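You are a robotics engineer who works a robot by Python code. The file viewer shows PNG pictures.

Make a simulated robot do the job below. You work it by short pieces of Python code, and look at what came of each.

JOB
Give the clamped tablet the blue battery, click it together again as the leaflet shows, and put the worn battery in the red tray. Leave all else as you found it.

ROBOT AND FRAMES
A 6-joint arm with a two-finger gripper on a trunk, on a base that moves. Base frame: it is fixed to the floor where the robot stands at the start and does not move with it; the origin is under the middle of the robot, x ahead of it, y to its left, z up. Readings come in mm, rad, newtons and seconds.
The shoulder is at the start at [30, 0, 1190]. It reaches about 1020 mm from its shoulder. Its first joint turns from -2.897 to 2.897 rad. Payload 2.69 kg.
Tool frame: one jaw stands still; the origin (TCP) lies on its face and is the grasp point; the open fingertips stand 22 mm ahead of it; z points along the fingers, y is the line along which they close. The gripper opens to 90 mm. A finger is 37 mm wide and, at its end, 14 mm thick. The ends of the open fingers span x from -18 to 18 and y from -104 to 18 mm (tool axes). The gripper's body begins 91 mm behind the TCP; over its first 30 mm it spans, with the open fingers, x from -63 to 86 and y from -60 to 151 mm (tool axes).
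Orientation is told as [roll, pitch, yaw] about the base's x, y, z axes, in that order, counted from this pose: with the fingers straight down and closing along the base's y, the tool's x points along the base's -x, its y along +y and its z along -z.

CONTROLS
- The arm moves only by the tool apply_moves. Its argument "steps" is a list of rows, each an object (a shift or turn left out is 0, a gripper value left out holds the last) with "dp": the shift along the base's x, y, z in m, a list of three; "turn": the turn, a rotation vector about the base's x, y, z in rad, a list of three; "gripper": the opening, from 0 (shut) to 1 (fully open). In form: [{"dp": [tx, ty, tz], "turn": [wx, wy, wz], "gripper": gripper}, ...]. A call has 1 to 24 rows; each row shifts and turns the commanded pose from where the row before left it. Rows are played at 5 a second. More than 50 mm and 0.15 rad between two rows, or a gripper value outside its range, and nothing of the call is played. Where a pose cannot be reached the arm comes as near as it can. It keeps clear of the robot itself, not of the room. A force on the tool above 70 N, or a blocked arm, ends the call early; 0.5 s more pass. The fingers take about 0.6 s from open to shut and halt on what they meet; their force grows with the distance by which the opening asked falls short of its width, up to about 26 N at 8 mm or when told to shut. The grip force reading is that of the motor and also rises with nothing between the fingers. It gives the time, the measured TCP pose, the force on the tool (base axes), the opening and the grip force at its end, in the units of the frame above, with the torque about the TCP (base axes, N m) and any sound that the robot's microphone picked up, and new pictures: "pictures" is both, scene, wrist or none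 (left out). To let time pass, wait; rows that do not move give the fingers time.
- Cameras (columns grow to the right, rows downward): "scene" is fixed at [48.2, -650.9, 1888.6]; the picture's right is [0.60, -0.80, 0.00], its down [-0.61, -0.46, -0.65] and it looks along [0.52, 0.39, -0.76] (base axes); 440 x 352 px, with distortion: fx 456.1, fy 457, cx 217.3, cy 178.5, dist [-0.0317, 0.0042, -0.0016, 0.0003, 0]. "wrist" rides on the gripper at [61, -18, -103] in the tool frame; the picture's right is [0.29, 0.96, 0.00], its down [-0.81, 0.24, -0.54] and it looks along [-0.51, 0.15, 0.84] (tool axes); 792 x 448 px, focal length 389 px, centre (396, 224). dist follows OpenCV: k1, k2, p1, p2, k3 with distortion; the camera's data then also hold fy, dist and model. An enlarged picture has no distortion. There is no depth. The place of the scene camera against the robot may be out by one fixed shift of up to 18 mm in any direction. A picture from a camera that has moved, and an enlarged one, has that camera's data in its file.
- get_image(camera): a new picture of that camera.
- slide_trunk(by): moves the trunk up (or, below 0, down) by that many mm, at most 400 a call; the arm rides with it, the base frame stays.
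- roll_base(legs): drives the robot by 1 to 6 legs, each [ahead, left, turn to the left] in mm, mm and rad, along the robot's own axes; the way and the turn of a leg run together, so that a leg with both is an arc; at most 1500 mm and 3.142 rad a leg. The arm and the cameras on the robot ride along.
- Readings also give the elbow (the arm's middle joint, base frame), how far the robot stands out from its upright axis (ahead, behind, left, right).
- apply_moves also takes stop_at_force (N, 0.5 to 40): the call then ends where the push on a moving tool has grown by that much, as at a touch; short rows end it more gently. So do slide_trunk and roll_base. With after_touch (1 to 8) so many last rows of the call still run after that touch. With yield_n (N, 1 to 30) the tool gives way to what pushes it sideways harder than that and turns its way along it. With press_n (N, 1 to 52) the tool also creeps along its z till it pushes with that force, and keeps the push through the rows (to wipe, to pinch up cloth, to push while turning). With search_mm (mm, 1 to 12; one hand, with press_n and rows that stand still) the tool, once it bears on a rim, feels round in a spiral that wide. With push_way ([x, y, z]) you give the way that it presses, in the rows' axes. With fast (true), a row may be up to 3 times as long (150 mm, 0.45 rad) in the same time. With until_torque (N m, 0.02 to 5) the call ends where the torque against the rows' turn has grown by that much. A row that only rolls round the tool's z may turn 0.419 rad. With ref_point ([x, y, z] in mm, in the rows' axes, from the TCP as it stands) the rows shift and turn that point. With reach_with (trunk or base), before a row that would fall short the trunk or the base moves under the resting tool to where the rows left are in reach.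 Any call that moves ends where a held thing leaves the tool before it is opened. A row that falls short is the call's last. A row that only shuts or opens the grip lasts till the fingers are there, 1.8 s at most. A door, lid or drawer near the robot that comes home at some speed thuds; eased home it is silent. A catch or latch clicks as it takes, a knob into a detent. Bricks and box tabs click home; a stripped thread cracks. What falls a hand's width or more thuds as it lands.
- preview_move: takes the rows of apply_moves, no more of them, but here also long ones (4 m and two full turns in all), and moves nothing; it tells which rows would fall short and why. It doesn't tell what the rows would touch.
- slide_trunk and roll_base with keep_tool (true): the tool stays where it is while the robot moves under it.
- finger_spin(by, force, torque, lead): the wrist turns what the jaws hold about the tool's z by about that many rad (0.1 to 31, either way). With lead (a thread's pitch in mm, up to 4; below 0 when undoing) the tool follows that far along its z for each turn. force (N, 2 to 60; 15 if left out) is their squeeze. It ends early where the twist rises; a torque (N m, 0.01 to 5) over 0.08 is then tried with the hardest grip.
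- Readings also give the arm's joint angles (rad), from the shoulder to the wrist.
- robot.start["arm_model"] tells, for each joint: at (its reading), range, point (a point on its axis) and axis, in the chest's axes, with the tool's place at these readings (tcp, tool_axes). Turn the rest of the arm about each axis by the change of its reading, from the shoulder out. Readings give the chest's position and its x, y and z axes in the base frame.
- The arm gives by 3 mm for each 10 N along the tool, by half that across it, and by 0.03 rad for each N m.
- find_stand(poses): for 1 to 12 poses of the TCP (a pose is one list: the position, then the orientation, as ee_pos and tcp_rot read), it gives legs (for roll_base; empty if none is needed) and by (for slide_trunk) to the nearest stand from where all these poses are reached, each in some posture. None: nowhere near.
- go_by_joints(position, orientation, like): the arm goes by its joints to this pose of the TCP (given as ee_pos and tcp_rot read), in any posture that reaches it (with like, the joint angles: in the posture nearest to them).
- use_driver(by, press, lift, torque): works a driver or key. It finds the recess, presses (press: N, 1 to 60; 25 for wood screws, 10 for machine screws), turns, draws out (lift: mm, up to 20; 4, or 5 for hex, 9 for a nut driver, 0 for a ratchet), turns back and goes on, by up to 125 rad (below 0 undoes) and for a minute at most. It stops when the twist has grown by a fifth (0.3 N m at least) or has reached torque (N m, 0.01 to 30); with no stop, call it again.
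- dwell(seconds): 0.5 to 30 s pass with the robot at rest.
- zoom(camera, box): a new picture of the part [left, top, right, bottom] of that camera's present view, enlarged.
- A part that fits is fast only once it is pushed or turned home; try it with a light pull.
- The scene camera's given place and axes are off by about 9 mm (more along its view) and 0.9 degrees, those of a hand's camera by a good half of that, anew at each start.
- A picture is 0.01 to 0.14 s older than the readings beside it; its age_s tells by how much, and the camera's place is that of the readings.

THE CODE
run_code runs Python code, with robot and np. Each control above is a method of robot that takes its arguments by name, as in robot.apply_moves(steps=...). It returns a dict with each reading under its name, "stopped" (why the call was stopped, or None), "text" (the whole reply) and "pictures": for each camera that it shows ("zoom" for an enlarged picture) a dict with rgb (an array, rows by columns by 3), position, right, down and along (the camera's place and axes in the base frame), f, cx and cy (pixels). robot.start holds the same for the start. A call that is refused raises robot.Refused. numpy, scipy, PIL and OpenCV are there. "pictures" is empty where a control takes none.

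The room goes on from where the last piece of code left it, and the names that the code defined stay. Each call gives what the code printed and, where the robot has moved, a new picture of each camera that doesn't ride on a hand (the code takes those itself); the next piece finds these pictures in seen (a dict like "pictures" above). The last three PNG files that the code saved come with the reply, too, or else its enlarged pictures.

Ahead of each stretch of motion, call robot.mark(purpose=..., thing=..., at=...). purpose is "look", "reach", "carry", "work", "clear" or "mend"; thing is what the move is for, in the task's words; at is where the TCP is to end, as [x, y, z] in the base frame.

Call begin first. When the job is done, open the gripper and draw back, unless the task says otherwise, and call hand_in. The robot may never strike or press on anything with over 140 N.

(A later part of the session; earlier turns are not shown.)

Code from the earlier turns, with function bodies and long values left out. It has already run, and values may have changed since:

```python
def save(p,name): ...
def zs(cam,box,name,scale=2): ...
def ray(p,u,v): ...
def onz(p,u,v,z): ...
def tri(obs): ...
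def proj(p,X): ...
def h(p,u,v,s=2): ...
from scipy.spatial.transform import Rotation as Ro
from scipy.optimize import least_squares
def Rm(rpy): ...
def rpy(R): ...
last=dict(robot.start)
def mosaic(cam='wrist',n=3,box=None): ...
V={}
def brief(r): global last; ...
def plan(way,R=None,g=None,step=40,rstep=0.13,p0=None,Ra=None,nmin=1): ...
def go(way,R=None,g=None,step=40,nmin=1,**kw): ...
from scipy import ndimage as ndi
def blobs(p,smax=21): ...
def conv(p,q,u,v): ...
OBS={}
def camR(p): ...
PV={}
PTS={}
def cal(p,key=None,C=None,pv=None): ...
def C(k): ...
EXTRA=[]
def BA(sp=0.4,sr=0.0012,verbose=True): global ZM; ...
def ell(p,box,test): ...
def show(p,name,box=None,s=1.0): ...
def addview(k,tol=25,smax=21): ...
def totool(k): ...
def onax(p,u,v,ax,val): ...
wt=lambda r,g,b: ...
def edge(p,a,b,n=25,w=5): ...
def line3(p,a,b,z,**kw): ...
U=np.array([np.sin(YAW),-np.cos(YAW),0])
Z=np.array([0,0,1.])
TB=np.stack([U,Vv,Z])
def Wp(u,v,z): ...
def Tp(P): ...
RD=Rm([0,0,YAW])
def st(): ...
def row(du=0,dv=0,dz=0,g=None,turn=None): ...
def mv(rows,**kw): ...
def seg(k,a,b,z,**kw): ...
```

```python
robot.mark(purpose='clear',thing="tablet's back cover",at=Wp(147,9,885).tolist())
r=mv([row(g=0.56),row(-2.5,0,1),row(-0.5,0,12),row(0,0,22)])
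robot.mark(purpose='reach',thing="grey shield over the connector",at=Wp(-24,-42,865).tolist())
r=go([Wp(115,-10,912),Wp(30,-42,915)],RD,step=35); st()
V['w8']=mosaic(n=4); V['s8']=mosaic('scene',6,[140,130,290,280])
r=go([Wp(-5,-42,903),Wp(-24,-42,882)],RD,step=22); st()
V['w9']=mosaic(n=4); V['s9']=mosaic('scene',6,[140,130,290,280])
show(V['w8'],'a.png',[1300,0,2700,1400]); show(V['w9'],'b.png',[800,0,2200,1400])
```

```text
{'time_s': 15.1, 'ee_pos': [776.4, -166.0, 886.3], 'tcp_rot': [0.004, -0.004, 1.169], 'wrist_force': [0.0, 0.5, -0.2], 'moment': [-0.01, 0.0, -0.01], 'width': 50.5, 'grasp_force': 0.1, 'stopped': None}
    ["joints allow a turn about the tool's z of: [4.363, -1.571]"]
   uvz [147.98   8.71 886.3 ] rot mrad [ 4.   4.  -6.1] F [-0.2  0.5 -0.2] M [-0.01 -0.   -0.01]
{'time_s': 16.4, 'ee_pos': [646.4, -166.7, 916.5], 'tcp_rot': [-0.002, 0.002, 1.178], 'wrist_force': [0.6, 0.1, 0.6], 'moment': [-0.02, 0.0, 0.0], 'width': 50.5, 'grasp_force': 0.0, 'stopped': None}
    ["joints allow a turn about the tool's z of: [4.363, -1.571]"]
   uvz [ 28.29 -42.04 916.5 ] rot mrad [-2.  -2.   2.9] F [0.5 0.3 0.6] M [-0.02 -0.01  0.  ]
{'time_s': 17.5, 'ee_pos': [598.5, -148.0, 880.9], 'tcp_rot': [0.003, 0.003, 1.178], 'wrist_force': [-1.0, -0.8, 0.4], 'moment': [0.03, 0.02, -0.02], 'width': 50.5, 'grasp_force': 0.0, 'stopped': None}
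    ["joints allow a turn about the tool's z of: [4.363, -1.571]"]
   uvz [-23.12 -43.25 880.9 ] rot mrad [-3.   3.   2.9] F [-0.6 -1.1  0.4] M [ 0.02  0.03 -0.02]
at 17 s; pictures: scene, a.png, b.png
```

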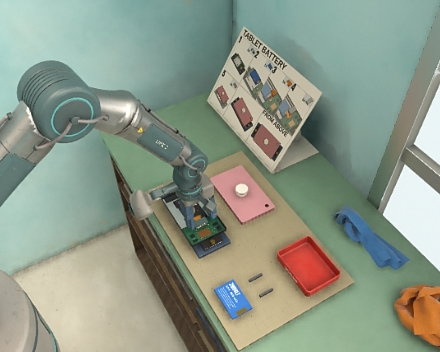

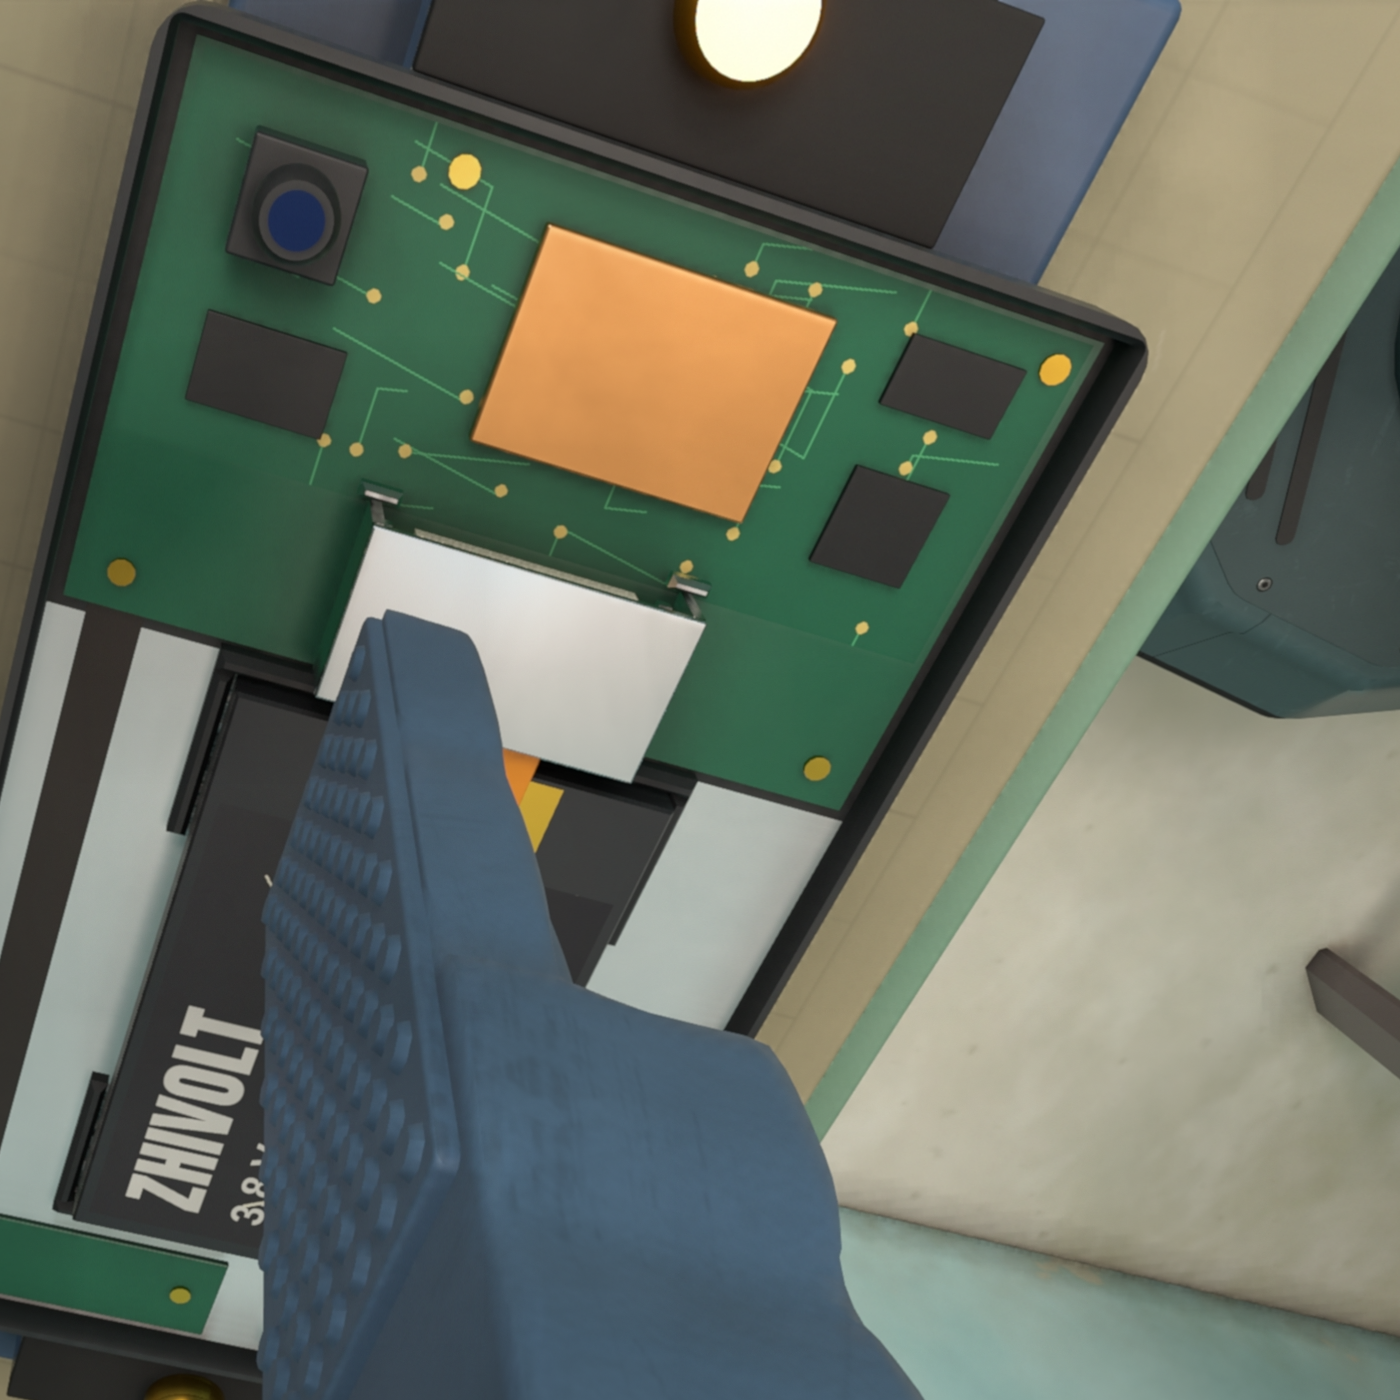

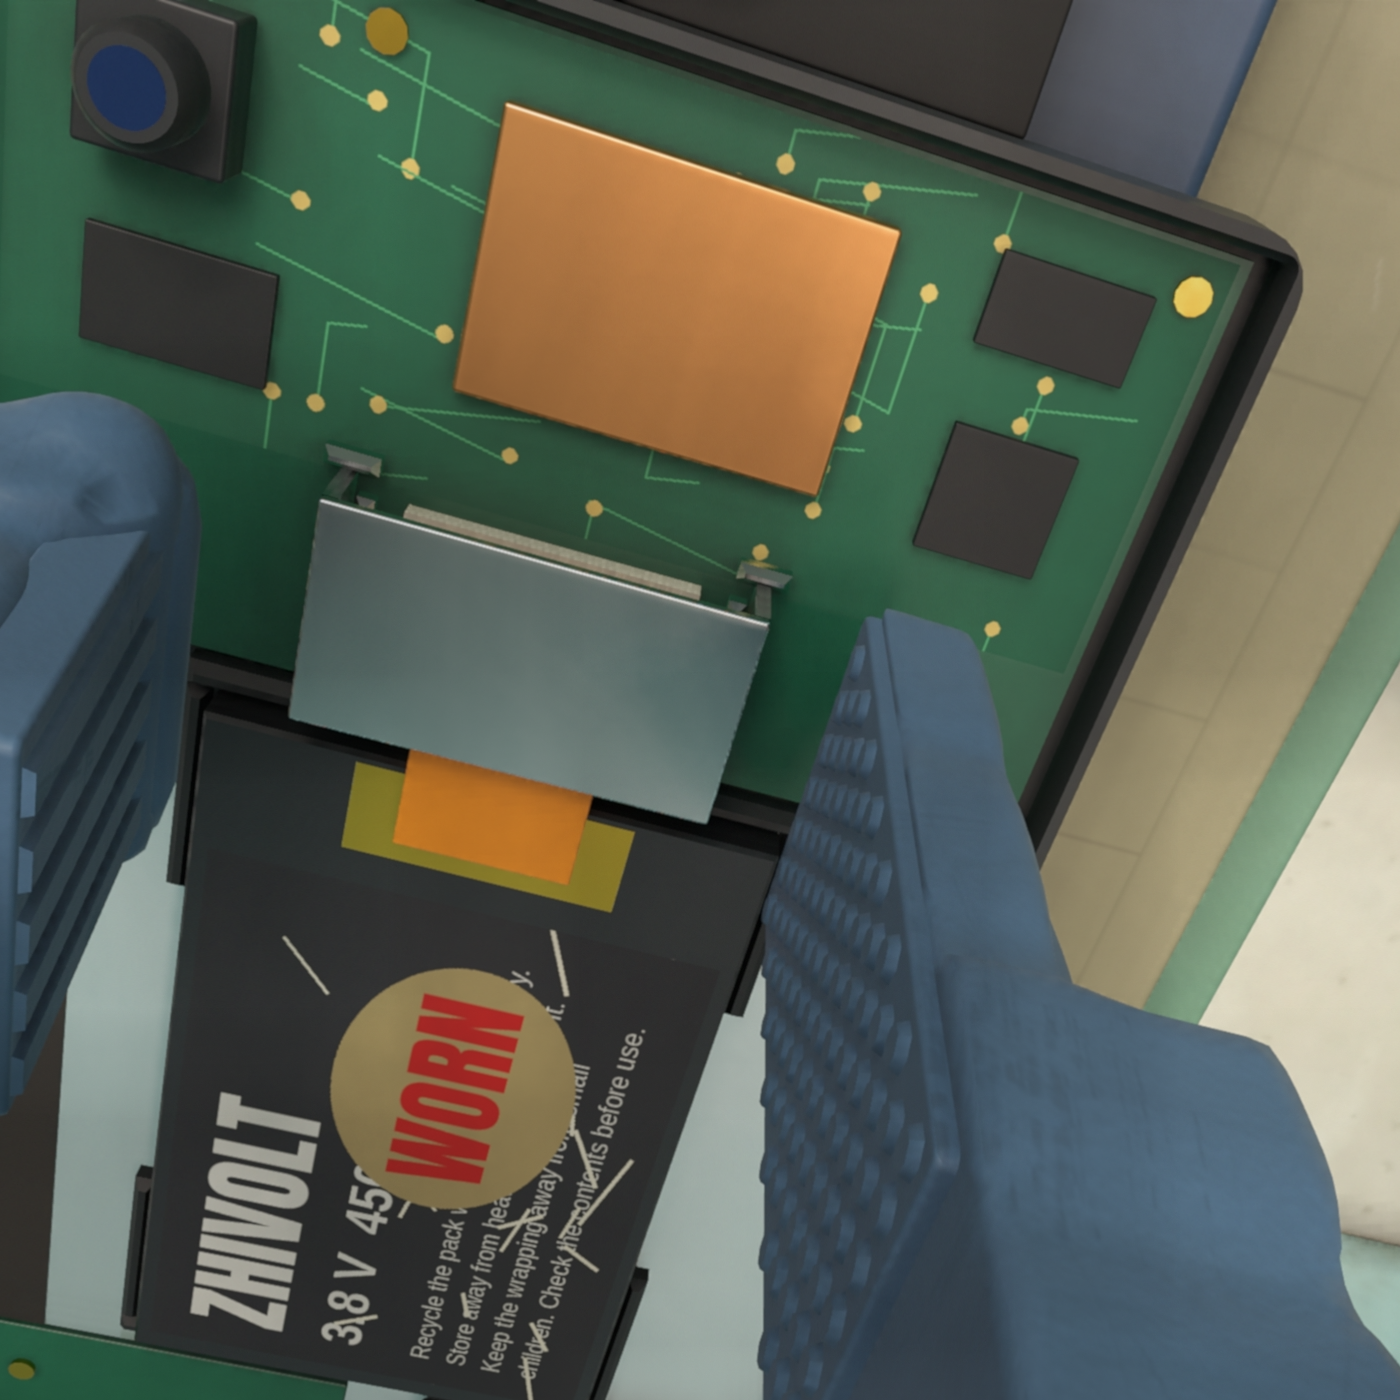

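```python
def gold(p,uv,r):
    x,y=int(round(uv[0])),int(round(uv[1])); H_,W_=p['rgb'].shape[:2]
    if x-r<0 or y-r<0 or x+r>=W_ or y+r>=H_: return None
    im=p['rgb'][y-r:y+r+1,x-r:x+r+1].astype(float); red=im[...,0]
    m=(red>0.5*(red.max()+np.median(red)))&(red>im[...,1]*0.85)&(red>im[...,2]*1.25)&(im[...,1]>0.74*red)
    lab,n=ndi.label(m)
    best=None
    for i in range(1,n+1):
        mm=lab==i
        if mm.sum()<6 or mm[0].any() or mm[-1].any() or mm[:,0].any() or mm[:,-1].any(): continue
        cy,cx=ndi.center_of_mass(mm*red); d=np.hypot(cx-r,cy-r)
        if best is None or d<best[0]: best=(d,np.array([x-r+cx,y-r+cy]),mm.sum())
    return None if best is None else best[1]
via=[((419,174),(330,35),(877,639)),((446,222),(377,100),(828,633)),((462,272),(410,168),(785,619)),((373,296),(300,200),(826,558)),((466,397),(444,334),(694,561)),((356,449),(316,402),(730,470)),((404,451),(378,405),(696,498)),((500,490),(510,455),(599,534)),((560,531),(594,508),(524,548)),((732,534),(813,510),(398,653)),((848,366),(929,293),(457,801)),((751,269),(785,163),(598,786)),((815,289),(871,191),(540,814)),((930,437),(1046,385),(341,820)),((862,628),(992,629),(216,688))]
for i,(a,b,c) in enumerate(via):
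    o={'w8':gold(V['w8'],(a[0]+1300,a[1]),14),'w9':gold(V['w9'],(b[0]+800,b[1]),16),'s7':gold(V['s7'],(c[0]/4+240,c[1]/4+450),5)}
    OBS['fv%d'%i]={k:v for k,v in o.items() if v is not None}
addview('w8',smax=29); addview('w9',smax=29); addview('s7',tol=4)
EXTRA[:]=[lambda Cc,zm,pv,P:(lambda z:(z-z.mean())/0.03)(np.array([P[n][2] for n in P if n.startswith('fv')]))]
BA(sp=0.5,sr=0.001)
ZB=np.mean([PTS[n][2] for n in PTS if n.startswith('fv')]); print('board',ZB)
def t3(nm,a=None,b=None,c=None,d=None):
    o=[]
    if a: o.append((C('w8'),a[0]+1300,a[1]))
    if b: o.append((C('w9'),b[0]+800,b[1]))
    if c: o.append((C('s7'),(c[0]+.5)/4-.5+240,(c[1]+.5)/4-.5+450))
    if d: o.append((C('w7'),d[0]/.6,d[1]/.6))
    X,e=tri(o); print(nm,Tp(X),e); return Tp(X)
t3('sh +u -v',(375,524),(321,500),(681,405)); t3('sh -u -v',(704,623),(768,623),(378,548)); t3('sh -u +v',(631,782),(707,823),(287,418)); t3('sh +u +v',(316,695),(290,717),(591,275))
t3('pad',(563,791),(634,832),(313,381)); t3('pad2',None,(612,912),(275,323)); t3('pad3',None,(342,846),(486,226))
t3('tongue',None,(568,884),(326,313)); t3('tongue',None,(394,842),(459,251))
t3('chip',(549,225),(507,104),(763,682)); t3('lens',(297,220),(127,87),(934,502))
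t3('bat +u-v',(238,693),(205,712),(640,238)); t3('bat +u+v',(74,1219),(135,1340),None,(1126,692)); t3('bat -u-v',(674,812),None,(207,441))
t3('wall',(167,830),(168,881),(566,116),(1280,464)); t3('wall2',(92,1073),(139,1166),None,(1150,605)); t3('wall -u',(615,945),(743,1016),(91,333))
t3('floor',(142,627),None,(745,240),(1334,347))
t3('clip',(365,490),(327,445),(703,451)); t3('clip',(708,590),(792,577),(373,600))
show(V['s9'],'a.png',[200,400,500,700],3)
```

```text
m2 [1053.  967.] [ 2.5 -3.2]; m7 [1060.  562.] [ 3.  -0.8]; m8 [1131.  618.] [ 2.5 -1.2]; w8 3
m7 [494. 552.] [-8.8 10.8]; w9 1
m0 [506. 211.] [-0.1  0. ]; m1 [452. 232.] [-0.3  0.1]; m2 [420. 386.] [0.  0.1]; m7 [501. 475.] [0.  0.2]; m8 [477. 476.] [-0.   0.2]; m10 [599. 589.] [0.1 0.1]; m11 [801. 645.] [-0.1 -0.1]; m12 [593. 693.] [0.1 0. ]; m13 [694. 700.] [ 0.1 -0.1]; m14 [786. 792.] [ 0. -0.]; m15 [624. 824.] [0.1 0.1]; s7 11
cost 20.2123905980529 n 335 ZM 813.8330557363283 3.1166066003890465
wrist [-0.589 -0.911 -0.63 ] [-5.983  2.622  5.015] sd [0.927 1.839 2.651] [0.906 1.432 1.881]
scene [ 3.881 -7.337  7.984] [11.353 -6.633 -0.386]
w0 [-0.045  0.142 -0.21 ] [ 0.287 -0.081 -0.745]
w1 [ 0.121 -0.288  0.117] [-0.673  0.273 -0.124]
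w2 [-0.274 -0.58   0.053] [-0.355 -0.076  0.101]
w3 [-0.281  0.653 -0.243] [0.276 0.211 0.172]
w4 [0.5   0.69  0.159] [ 0.142 -0.169  0.374]
w5 [ 0.346  0.031 -0.33 ] [-0.176  0.437 -0.196]
w6 [0.484 0.487 0.528] [ 0.371 -0.237  0.021]
w7 [-0.489 -0.511  0.162] [ 0.122 -0.083  0.397]
w8 [ 0.084 -0.117  0.748] [ 0.682 -0.826  0.431]
w9 [-0.468 -0.466 -1.095] [-0.336  0.767 -0.52 ]
board 841.0150744901915
sh +u -v [ 20.04 -50.58 850.2 ] [0.1, 0.1, 0.0]
sh -u -v [-20.12 -50.67 850.4 ] [0.1, 0.2, 0.1]
sh -u +v [-20.44 -28.91 850.2 ] [0.1, 0.1, 0.2]
sh +u +v [ 20.14 -28.76 850.1 ] [0.0, 0.1, 0.1]
pad [-14.2 -23.6 846.5] [0.0, 0.1, 0.0]
pad2 [-14.22 -13.96 846.9 ] [0.2, 0.2]
pad3 [ 13.67 -14.56 847.8 ] [0.2, 0.2]
tongue [ -9.02 -17.32 849.  ] [0.0, 0.0]
tongue [  8.62 -17.53 849.5 ] [0.0, 0.0]
chip [ 11.7  -84.31 842.4 ] [0.0, 0.0, 0.1]
lens [ 37.72 -78.64 852.4 ] [0.0, 0.0, 0.0]
bat +u-v [ 28.74 -24.95 846.9 ] [0.0, 0.2, 0.1]
bat +u+v [ 28.38  64.63 848.1 ] [0.3, 0.3, 0.1]
bat -u-v [-28.89 -24.75 846.5 ] [0.1, 0.1]
wall [ 31.92  -0.65 840.8 ] [0.4, 0.5, 0.2, 0.9]
wall2 [ 31.83  42.88 840.2 ] [0.2, 0.1, 0.2]
wall -u [-32.02  -0.91 841.6 ] [0.0, 0.1, 0.1]
floor [ 41.73 -27.   840.2 ] [0.0, 0.1, 0.1]
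clip [ 21.54 -52.34 842.5 ] [0.6, 0.3, 0.3]
clip [-21.81 -52.35 843.  ] [0.3, 0.4, 0.2]
at 17 s; pictures: a.png
```

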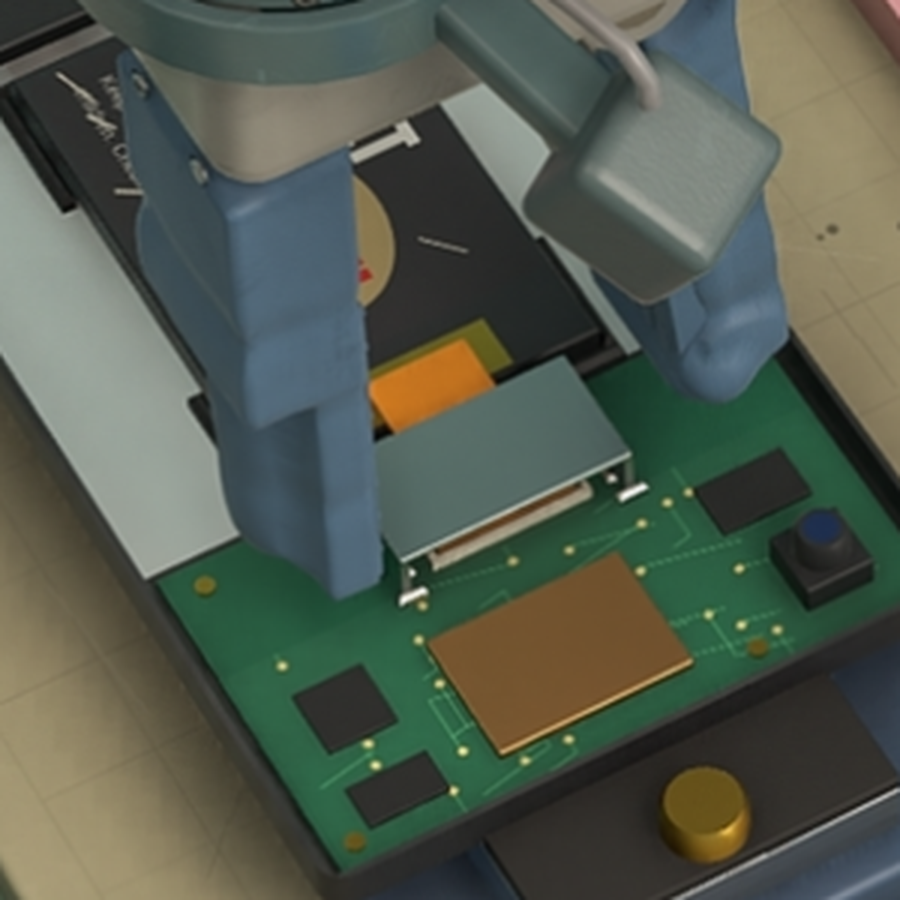

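```python
def s9(u,v): return (C('s9'),(u+.5)/3-.5+200,(v+.5)/3-.5+400)
def truepose(k):
    d=PV.get(k,np.zeros(6)); return V[k]['tcp']+d[:3], Ro.from_rotvec(d[3:]).as_matrix()@Rm(V[k]['rot'])
p9,R9=truepose('w9'); print(Tp(p9))
for nm,a,b in[('inner',(866,620),(381,581)),('mid',(886,610),(372,588)),('outer',(970,636),(335,599)),('mv',(85,392),(722,402))]:
    X,e=tri([(C('w9'),a[0]+800,a[1]),s9(*b)]); print(nm,Tp(X),e,'tool',R9.T@(X-p9))
T=totool('w9')
for z in(21,22,23): print(z,onax(T,1666,620,2,z),onax(T,1563,915,2,z))
T4=totool('w4'); k4=ell(V['w4'],[830,400,1250,780],lambda r,g,b:(g>150)&(r-g<12)&(r>150)&(g<215)); print(k4, onax(T4,*k4[0],2,6.3))
zs('wrist',[200,90,332,165],'a.png',1); zs('wrist',[360,140,492,240],'b.png',1)
```

```text
[-23.37 -43.86 879.8 ]
inner [-27.13 -56.74 858.1 ] [0.4, 0.4] tool [12.791  3.712 21.765]
mid [-28.71 -57.62 858.  ] [0.1, 0.1] tool [13.665  5.297 21.873]
outer [-35.51 -58.72 861.4 ] [0.0, 0.0] tool [14.767 12.111 18.502]
mv [ 31.95 -61.43 869.8 ] [1.6, 1.6] tool [ 17.666 -55.308   9.871]
21 [12.7  3.8 21. ] [-18.6   3.8  21. ]
22 [12.3  3.9 22. ] [-19.2   4.   22. ]
23 [11.9  4.1 23. ] [-19.9   4.1  23. ]
(array([1038.19 ,  590.041]), (296.05047607421875, 319.8797302246094)) [  2.2 -15.8   6.3]
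at 17 s; pictures: a.png, b.png
```

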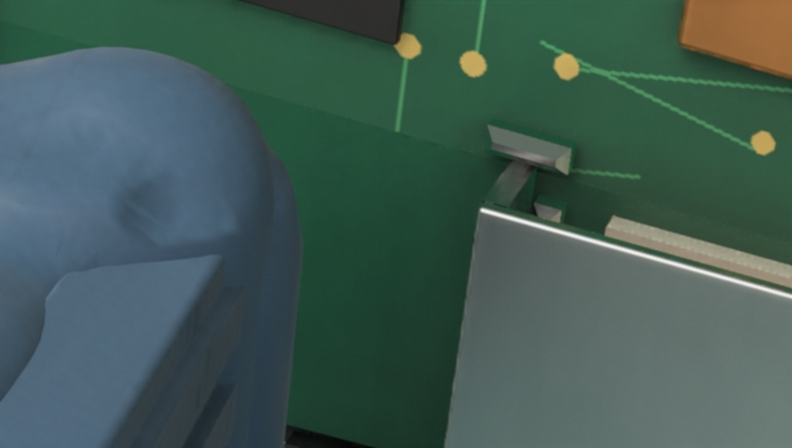

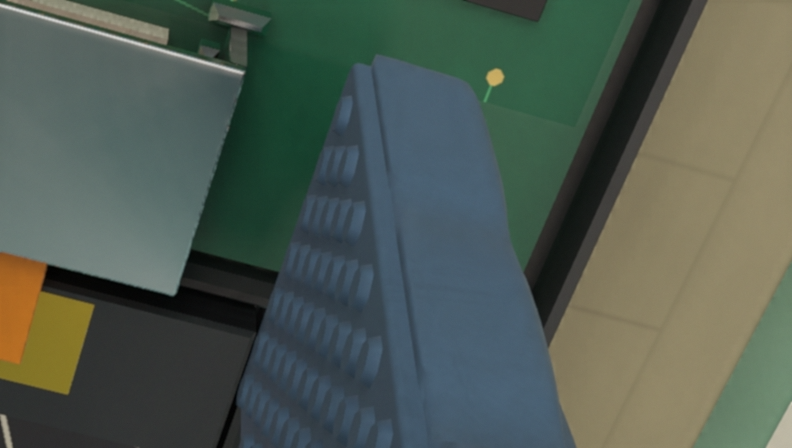

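```python
ims=[]
for k,x0 in(('w0',0),('w1',200),('w2',430),('w4',580)):
    im=V[k]['rgb'][180:900,x0:x0+360].astype(float); ims.append((255*np.clip(im/150,0,1)**0.75).astype(np.uint8))
show(np.hstack(ims),'a.png',None,1.4)
show((255*np.clip(V['s7']['rgb']/170.,0,1)**0.8).astype(np.uint8),'b.png',[510,220,730,430],4)
```

```text
at 17 s; pictures: b.png
```

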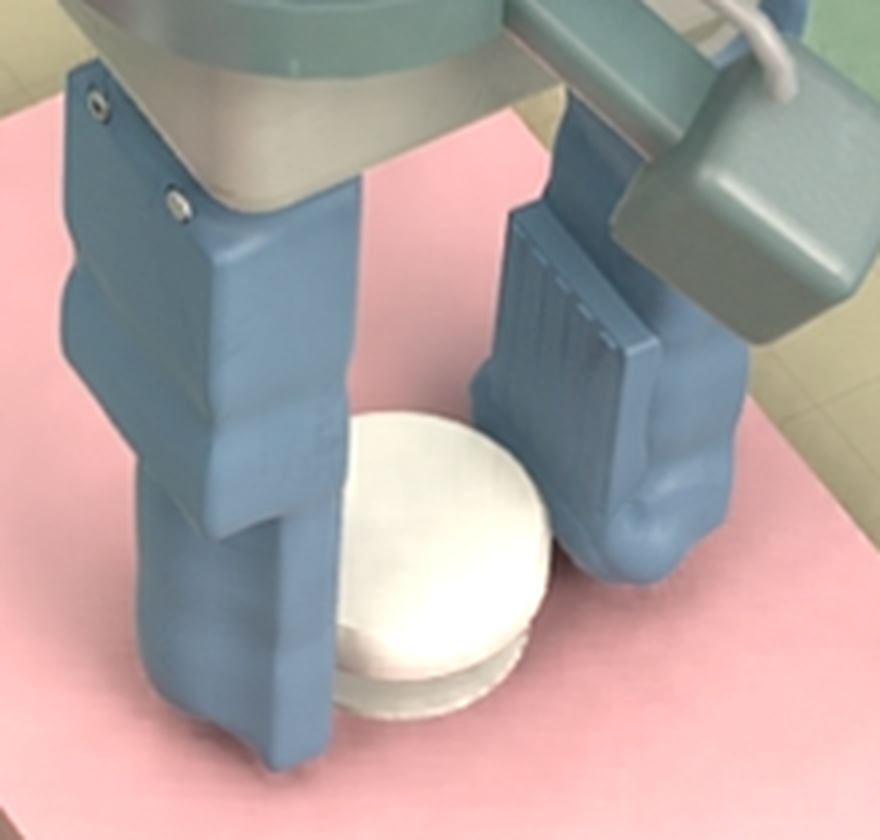

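View /workdir/runs/start0/a.png

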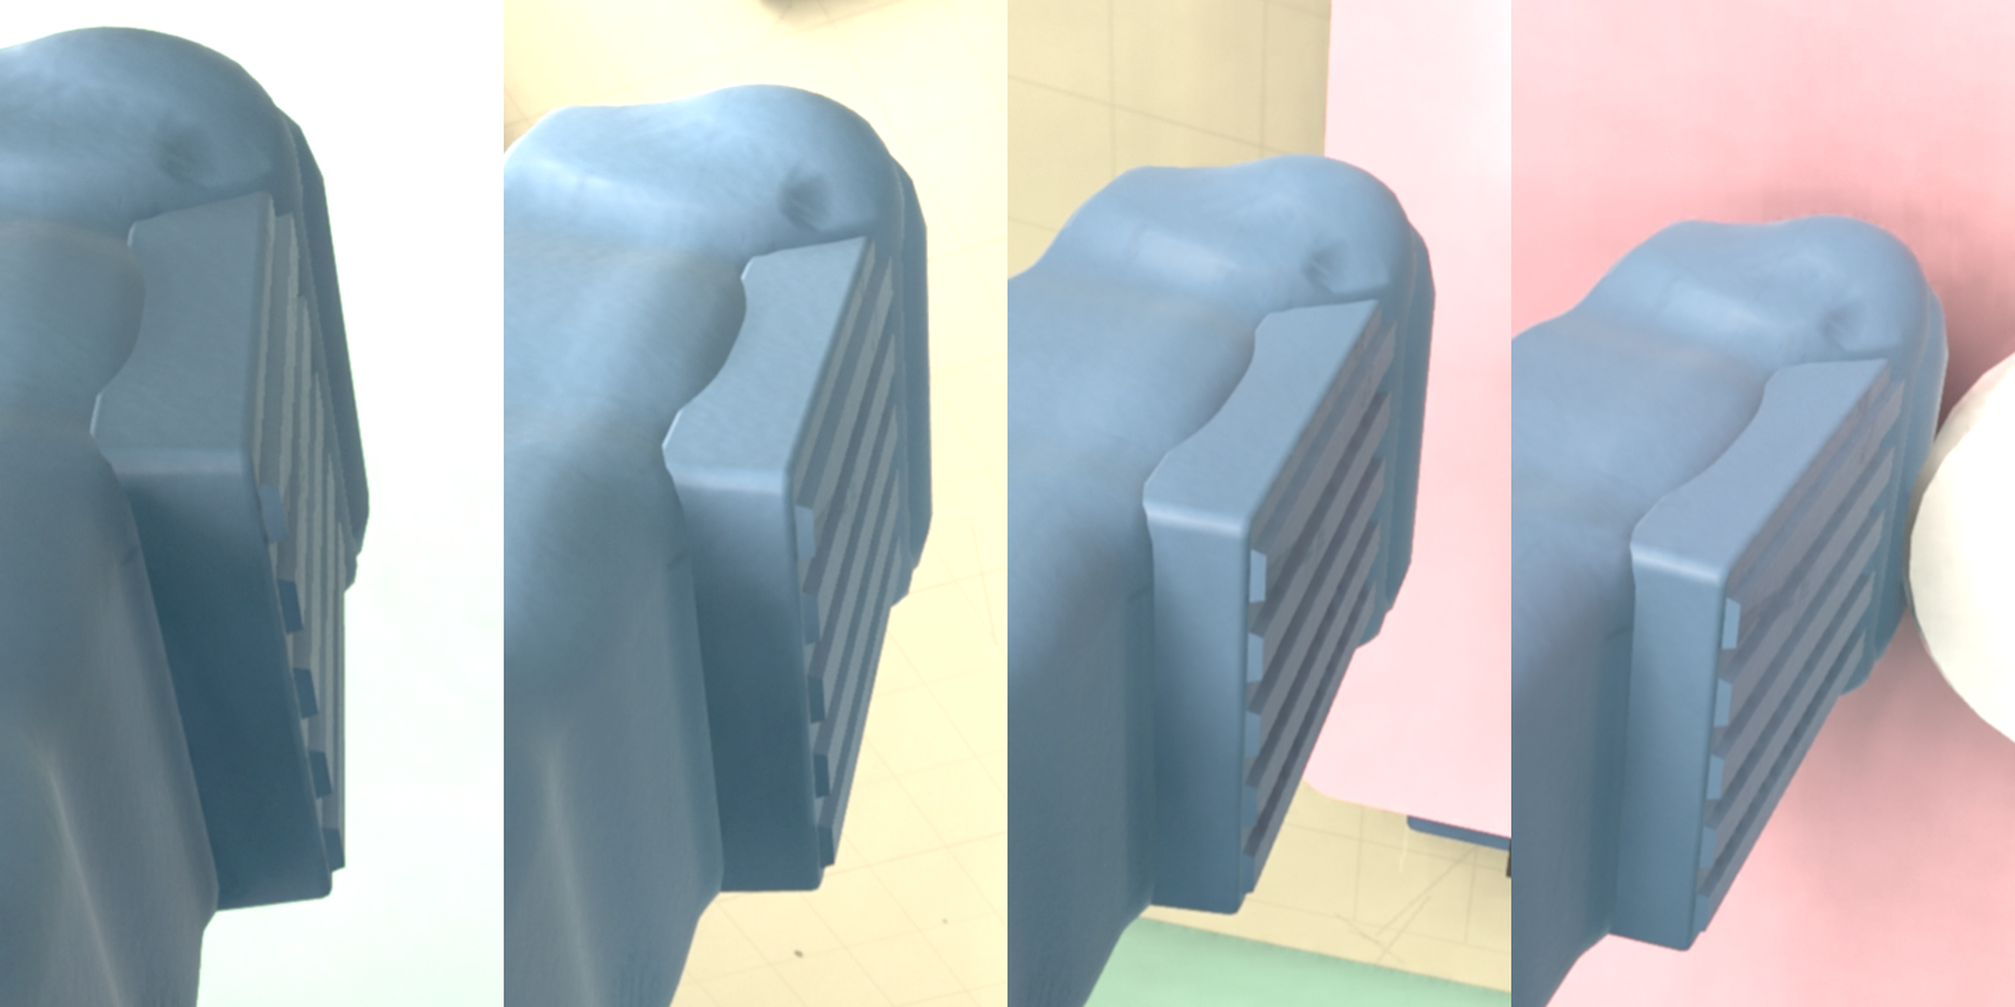

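```python
FE={'A':[(271,191),(866,236),(1379,299),(1887,359)],'B':[(277,486),(813,507),(1264,552),(1740,600)],'C':[(324,177),(926,228),(1434,291),(1948,350)],'D':[(369,508),(932,520),(1412,562),None],'E':[(344,866),(833,864),(1253,892),(1705,930)]}
x0s=[0,200,430,580]; T3=totool('w2')
def rotp(P,pv,a):
    c,s=np.cos(a),np.sin(a); y,z=P[1]-pv[0],P[2]-pv[1]; return np.array([P[0],pv[0]+c*y-s*z,pv[1]+s*y+c*z])
p7,R7=truepose('w7')
print('fixed tip in s7 pred',(proj(C('s7'),p7+R7@np.array([12.8,3.7,21.8]))-[510,220])*4)
def rf(x):
    pv=x[:2]; an=np.r_[x[2:5],0]; P=dict(zip(FE,x[5:].reshape(-1,3))); r=[]
    for n in FE:
        for i,uv in enumerate(FE[n]):
            if uv: r+=list(proj(T3,rotp(P[n],pv,an[i]))-[uv[0]/1.4-360*i+x0s[i],uv[1]/1.4+180])
    r+=list(proj(C('s7'),p7+R7@P['A'])-[606/4+510,512/4+220]); r+=list(proj(C('s7'),p7+R7@P['B'])-[613/4+510,347/4+220])
    return np.array(r)
s=least_squares(rf,np.r_[-30,-80,.55,.37,.16,[14,-35,0, 10,-33,-28, 10,-37,20, -15,-37,20, -15,-33,-28]])
print(s.cost,s.x[:5]); PF=dict(zip(FE,s.x[5:].reshape(-1,3))); print(PF, s.fun[-4:])
pvt=s.x[:2]; ang=np.polyfit([89.9,71.9,52.2,36.5],np.r_[s.x[2:5],0],2)
for w_ in(0,10,20,26,36.5,40,50.5,57,66,90): print(w_,round(np.polyval(ang,w_),3),rotp((PF['C']+PF['D'])/2,pvt,np.polyval(ang,w_)),rotp(PF['A'],pvt,np.polyval(ang,w_)),rotp(PF['B'],pvt,np.polyval(ang,w_)))
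```

```text
fixed tip in s7 pred [308.437 740.176]
26.0261509000141 [-42.985 -87.735   0.567   0.366   0.157]
{'A': array([ 13.409, -37.081,   0.64 ]), 'B': array([ 13.55 , -36.492, -31.944]), 'C': array([  9.335, -35.079,  13.299]), 'D': array([-17.067, -35.383,  18.065]), 'E': array([ -8.445, -36.461, -32.114])} [-1.895 -0.899 -0.947 -2.043]
0 -0.333 [-3.866 -1.821  7.453] [13.409 -8.491 -6.156] [ 13.55  -18.596 -37.139]
10 -0.246 [ -3.866 -10.237  10.666] [ 13.409 -15.7    -3.47 ] [ 13.55  -23.078 -35.214]
20 -0.156 [ -3.866 -19.235  13.217] [ 13.409 -23.403  -1.355] [ 13.55  -27.891 -33.634]
26 -0.1 [ -3.866 -24.895  14.383] [ 13.409 -28.245  -0.398] [ 13.55  -30.928 -32.877]
36.5 -0.0 [ -3.866 -35.223  15.682] [ 13.409 -37.074   0.64 ] [ 13.55  -36.488 -31.945]
40 0.034 [ -3.866 -38.773  15.887] [ 13.409 -40.107   0.79 ] [ 13.55  -38.404 -31.755]
50.5 0.14 [ -3.866 -49.689  15.756] [ 13.409 -49.429   0.602] [ 13.55  -44.314 -31.583]
57 0.207 [ -3.866 -56.606  15.074] [ 13.409 -55.332  -0.028] [ 13.55  -48.073 -31.798]
66 0.302 [ -3.866 -66.311  13.315] [ 13.409 -63.608  -1.597] [ 13.55  -53.363 -32.535]
90 0.569 [ -3.866 -92.138   3.585] [ 13.409 -85.597 -10.087] [ 13.55  -67.555 -37.227]
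at 17 s; pictures: none, as the robot has not moved
```

```python
show((255*np.clip(V['s1']['rgb']/150.,0,1)**0.8).astype(np.uint8),'a.png',[210,420,510,660],5)
z=robot.zoom(camera='scene',box=[185,205,225,237])['pictures']['zoom']; show((255*np.clip(z['rgb']/150.,0,1)**0.8).astype(np.uint8),'b.png',None,2.5)
```

```text
at 17 s; pictures: a.png, b.png
```

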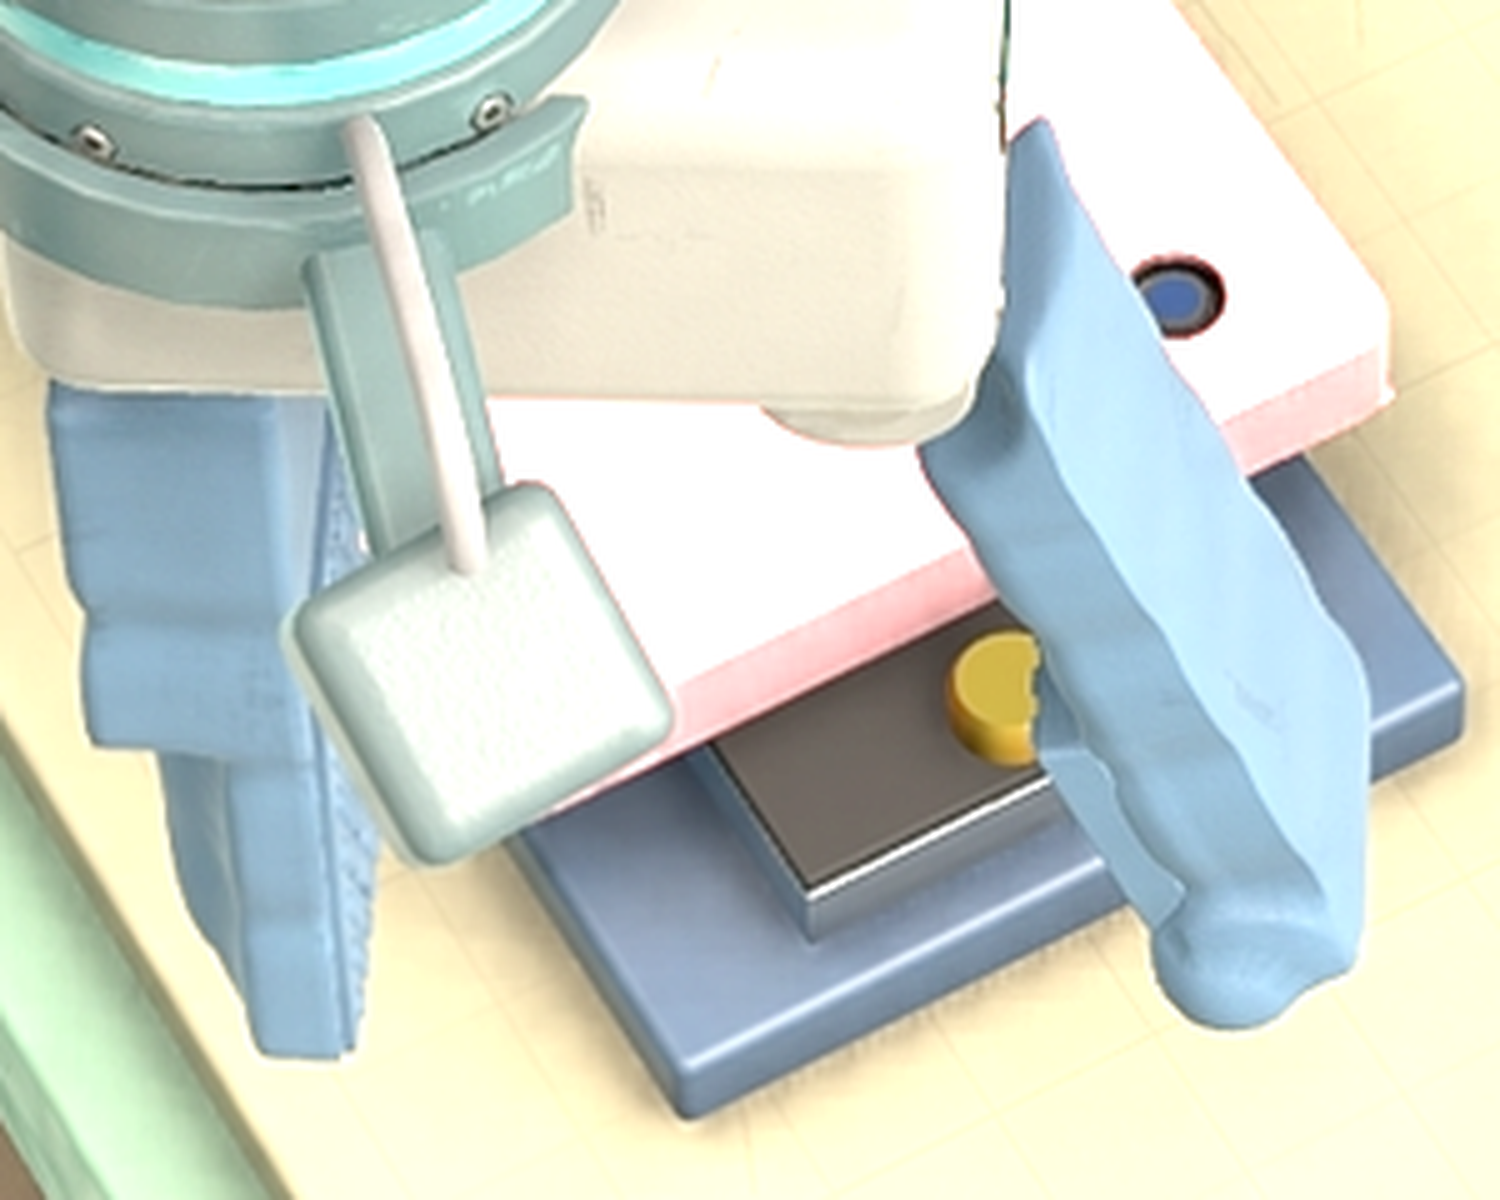

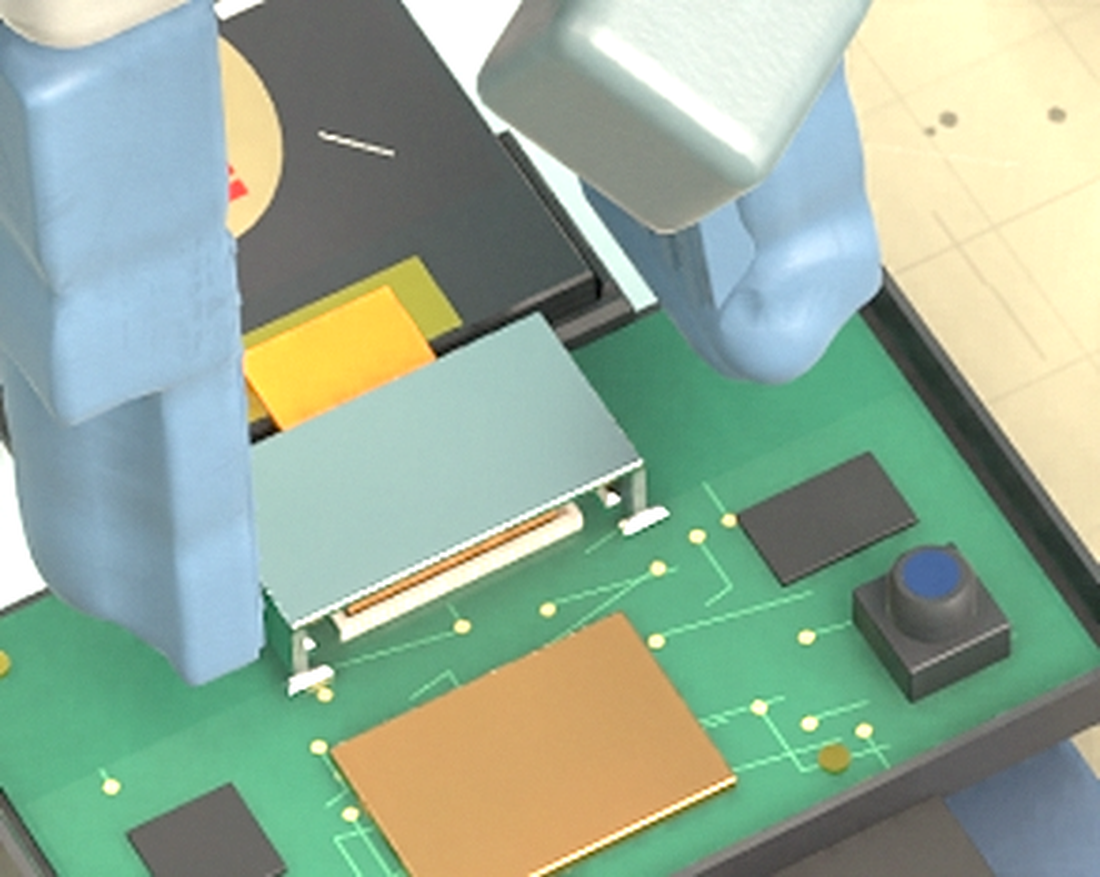

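```python
print([Tp(onz(C('w9'),a+800,b,842)) for a,b in[(80,338),(262,388),(914,545),(1031,578)]])
robot.mark(purpose='reach',thing="grey shield over the connector",at=Wp(-17,-44,864).tolist())
r=mv([row(2.2,-0.3,-3,g=0.53,turn=[0.001,0.039,-0.001]),row(2.2,-0.3,-4,turn=[0.001,0.039,-0.001]),row(0,0,-3)]+[row(0,0,-1.2)]*11,stop_at_force=2.5)
def locate(k,rad=40,verbose=True):
    # true hand pose of a wrist view from the board's gold dots
    p=V[k]; PV.pop(k,None); names=[n for n in PTS if n.startswith('fv')]
    for it in range(2):
        q=C(k); ob={}
        for n in names:
            uv=proj(q,PTS[n]); g=gold(p,uv,rad if it==0 else 20)
            if g is not None: ob[n]=(g,g-uv)
        if len(ob)<3: print('few dots',len(ob)); return
        D=np.array([v[1] for v in ob.values()]); md=np.median(D,0); ob={n:v[0] for n,v in ob.items() if np.linalg.norm(v[1]-md)<(12 if it==0 else 2.5)}
        P=np.array([PTS[n] for n in ob]); uv=np.array(list(ob.values()))
        s=least_squares(lambda d:np.r_[(proj(cal(p,None,None,d),P)-uv).ravel()/0.4,d[:3]/1.0,d[3:]/0.002],np.zeros(6),x_scale=[1,1,1,.002,.002,.002],loss='soft_l1',f_scale=2); PV[k]=s.x
    tp,tR=truepose(k)
    if verbose: print(k,len(ob),'dots cost',round(s.cost,1),'corr',TB@s.x[:3],TB@s.x[3:]*1e3,'true',Tp(tp),(TB@Ro.from_matrix(tR@RD.T).as_rotvec()*1e3).round(1))
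WB=[130,0,600,340]
def look(k,sc=True):
    V['w'+k]=mosaic(n=4,box=WB)
    if sc: V['s'+k]=mosaic('scene',6,[140,130,290,280])
look('10'); locate('w10')
show(V['w10'],'a.png',[280,100,1500,1100]); show(V['s10'],'b.png',[230,440,500,680],4)
```

```text
[array([ 43.64, -55.58, 842.  ]), array([ 28.  , -55.79, 842.  ]), array([-32.2 , -58.69, 842.  ]), array([-43.95, -58.79, 842.  ])]
{'time_s': 20.5, 'ee_pos': [602.4, -149.3, 861.5], 'tcp_rot': [0.076, -0.002, 1.177], 'wrist_force': [-0.8, -0.5, 1.8], 'moment': [0.0, 0.01, -0.01], 'width': 47.7, 'grasp_force': 0.0, 'stopped': "stopped in row 13: the force on the tool changed by as much as was asked; the commanded pose now lies on the row's line, as far along as the tool got"}
    ["joints allow a turn about the tool's z of: [4.363, -1.571]", "stopped in row 13: the force on the tool changed by as much as was asked; the commanded pose now lies on the row's line, as far along as the tool got"]
   uvz [-19.02 -42.95 861.5 ] rot mrad [ 1.9 76.   1.9] F [-0.5 -0.8  1.8] M [-0.    0.01 -0.01]
w10 15 dots cost 9.6 corr [1.032 0.062 0.106] [-0.413  0.416  0.424] true [-17.98 -42.89 861.61] [ 1.5 76.4  2.4]
at 21 s; pictures: scene, a.png, b.png
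```

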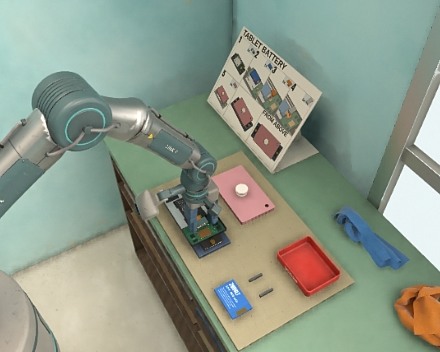

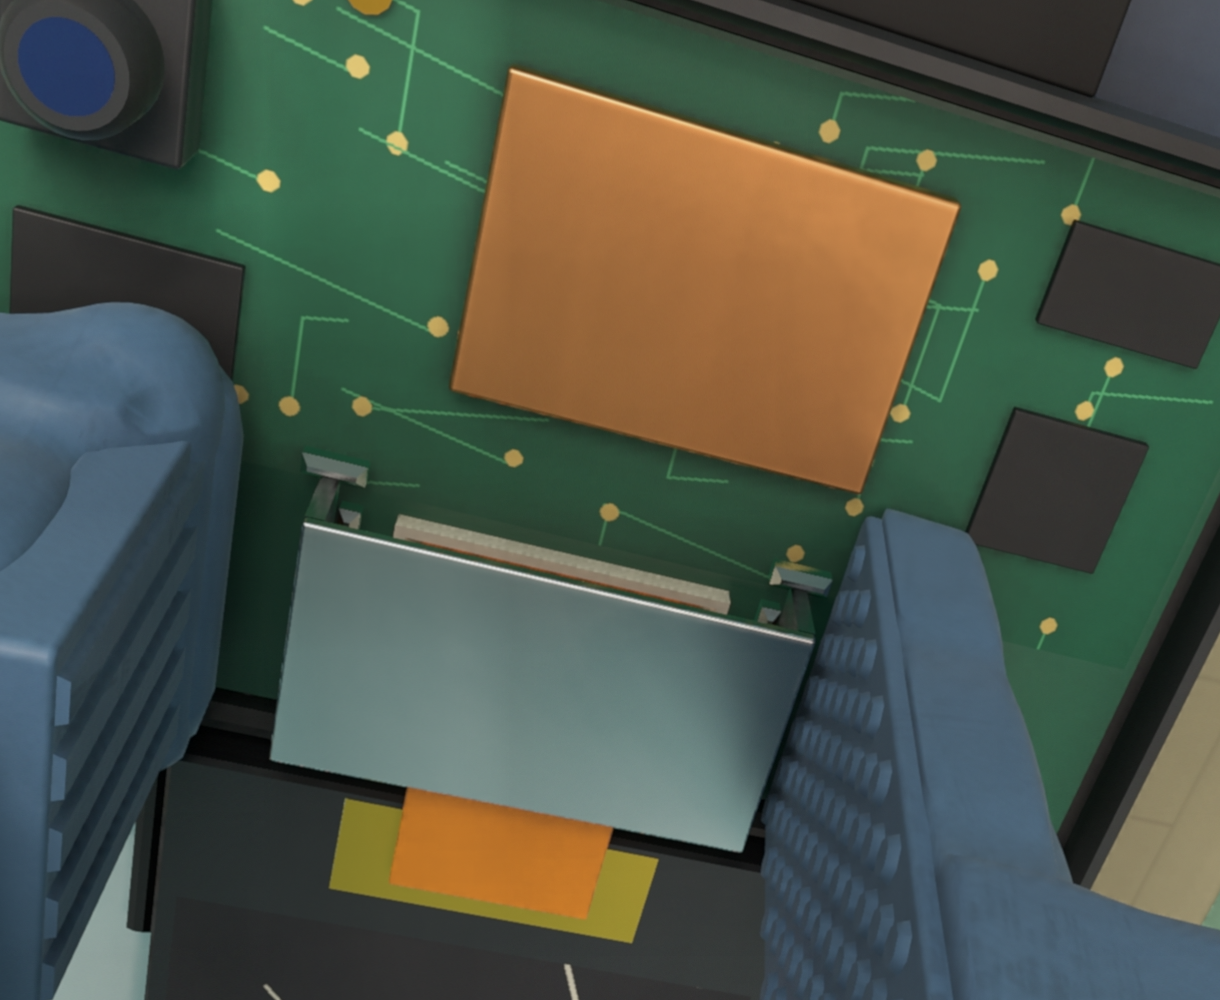

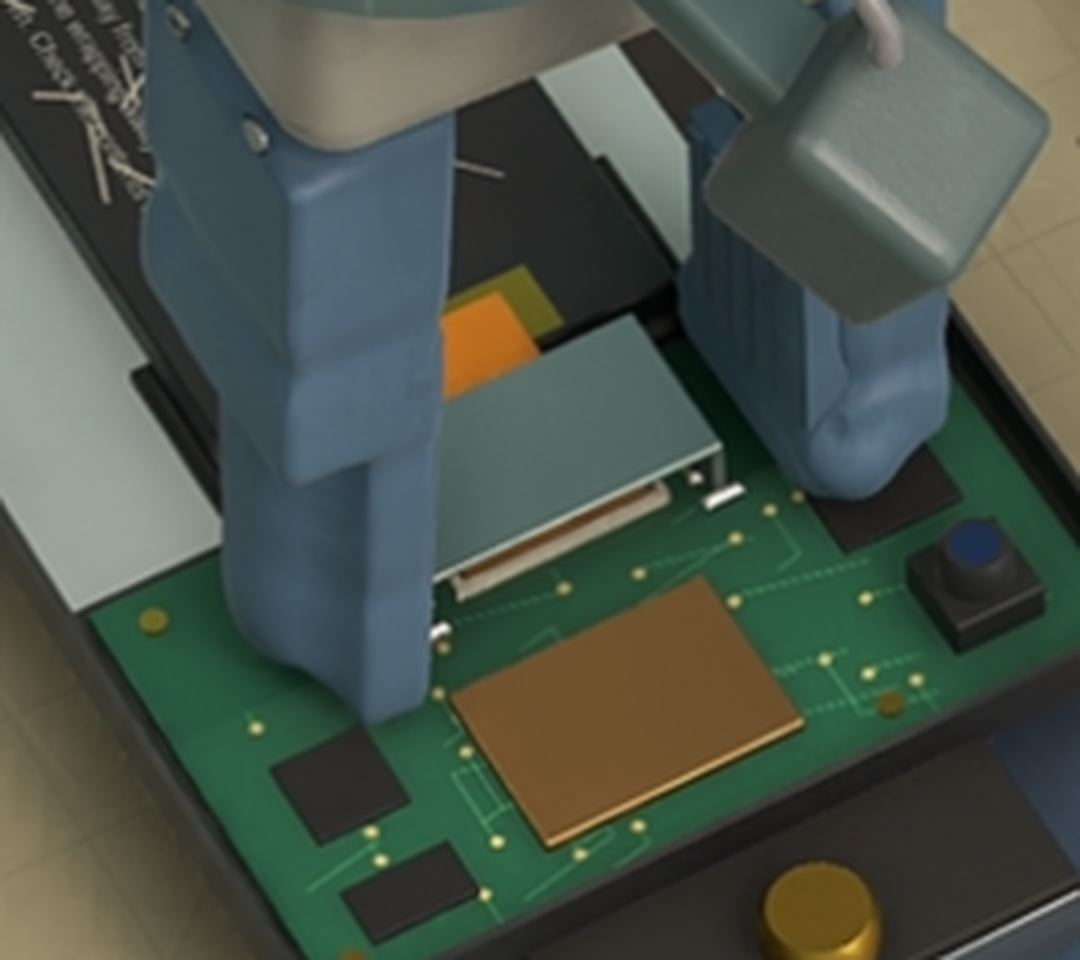

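```python
ref=(-4.3*U-20.5*Z).tolist()
r=mv([row(0.3,-0.6,2.4,g=0.495),row()]+[row(turn=[0,0.008,0])]*14,ref_point=ref,until_torque=0.1)
look('11'); locate('w11')
show(V['w11'],'a.png',[280,100,1500,1100]); show(V['s11'],'b.png',[230,440,500,680],3)
```

```text
{'time_s': 23.1, 'ee_pos': [602.2, -150.2, 864.0], 'tcp_rot': [0.133, -0.003, 1.17], 'wrist_force': [-1.1, -1.0, 1.2], 'moment': [-0.09, -0.04, -0.03], 'width': 44.1, 'grasp_force': 0.0, 'stopped': 'stopped in row 10: the torque grew by the amount asked; the commanded pose is now the measured one'}
    ["joints allow a turn about the tool's z of: [4.363, -1.571]", 'stopped in row 10: the torque grew by the amount asked; the commanded pose is now the measured one']
   uvz [-18.85 -43.85 864.  ] rot mrad [  3.3 133.   -4.9] F [-0.6 -1.3  1.2] M [-0.07 -0.07 -0.03]
w11 15 dots cost 14.7 corr [1.2   0.154 0.597] [-0.573 -0.111  0.585] true [-17.65 -43.7  864.6 ] [  2.7 132.9  -4.4]
at 23 s; pictures: scene, a.png, b.png
```

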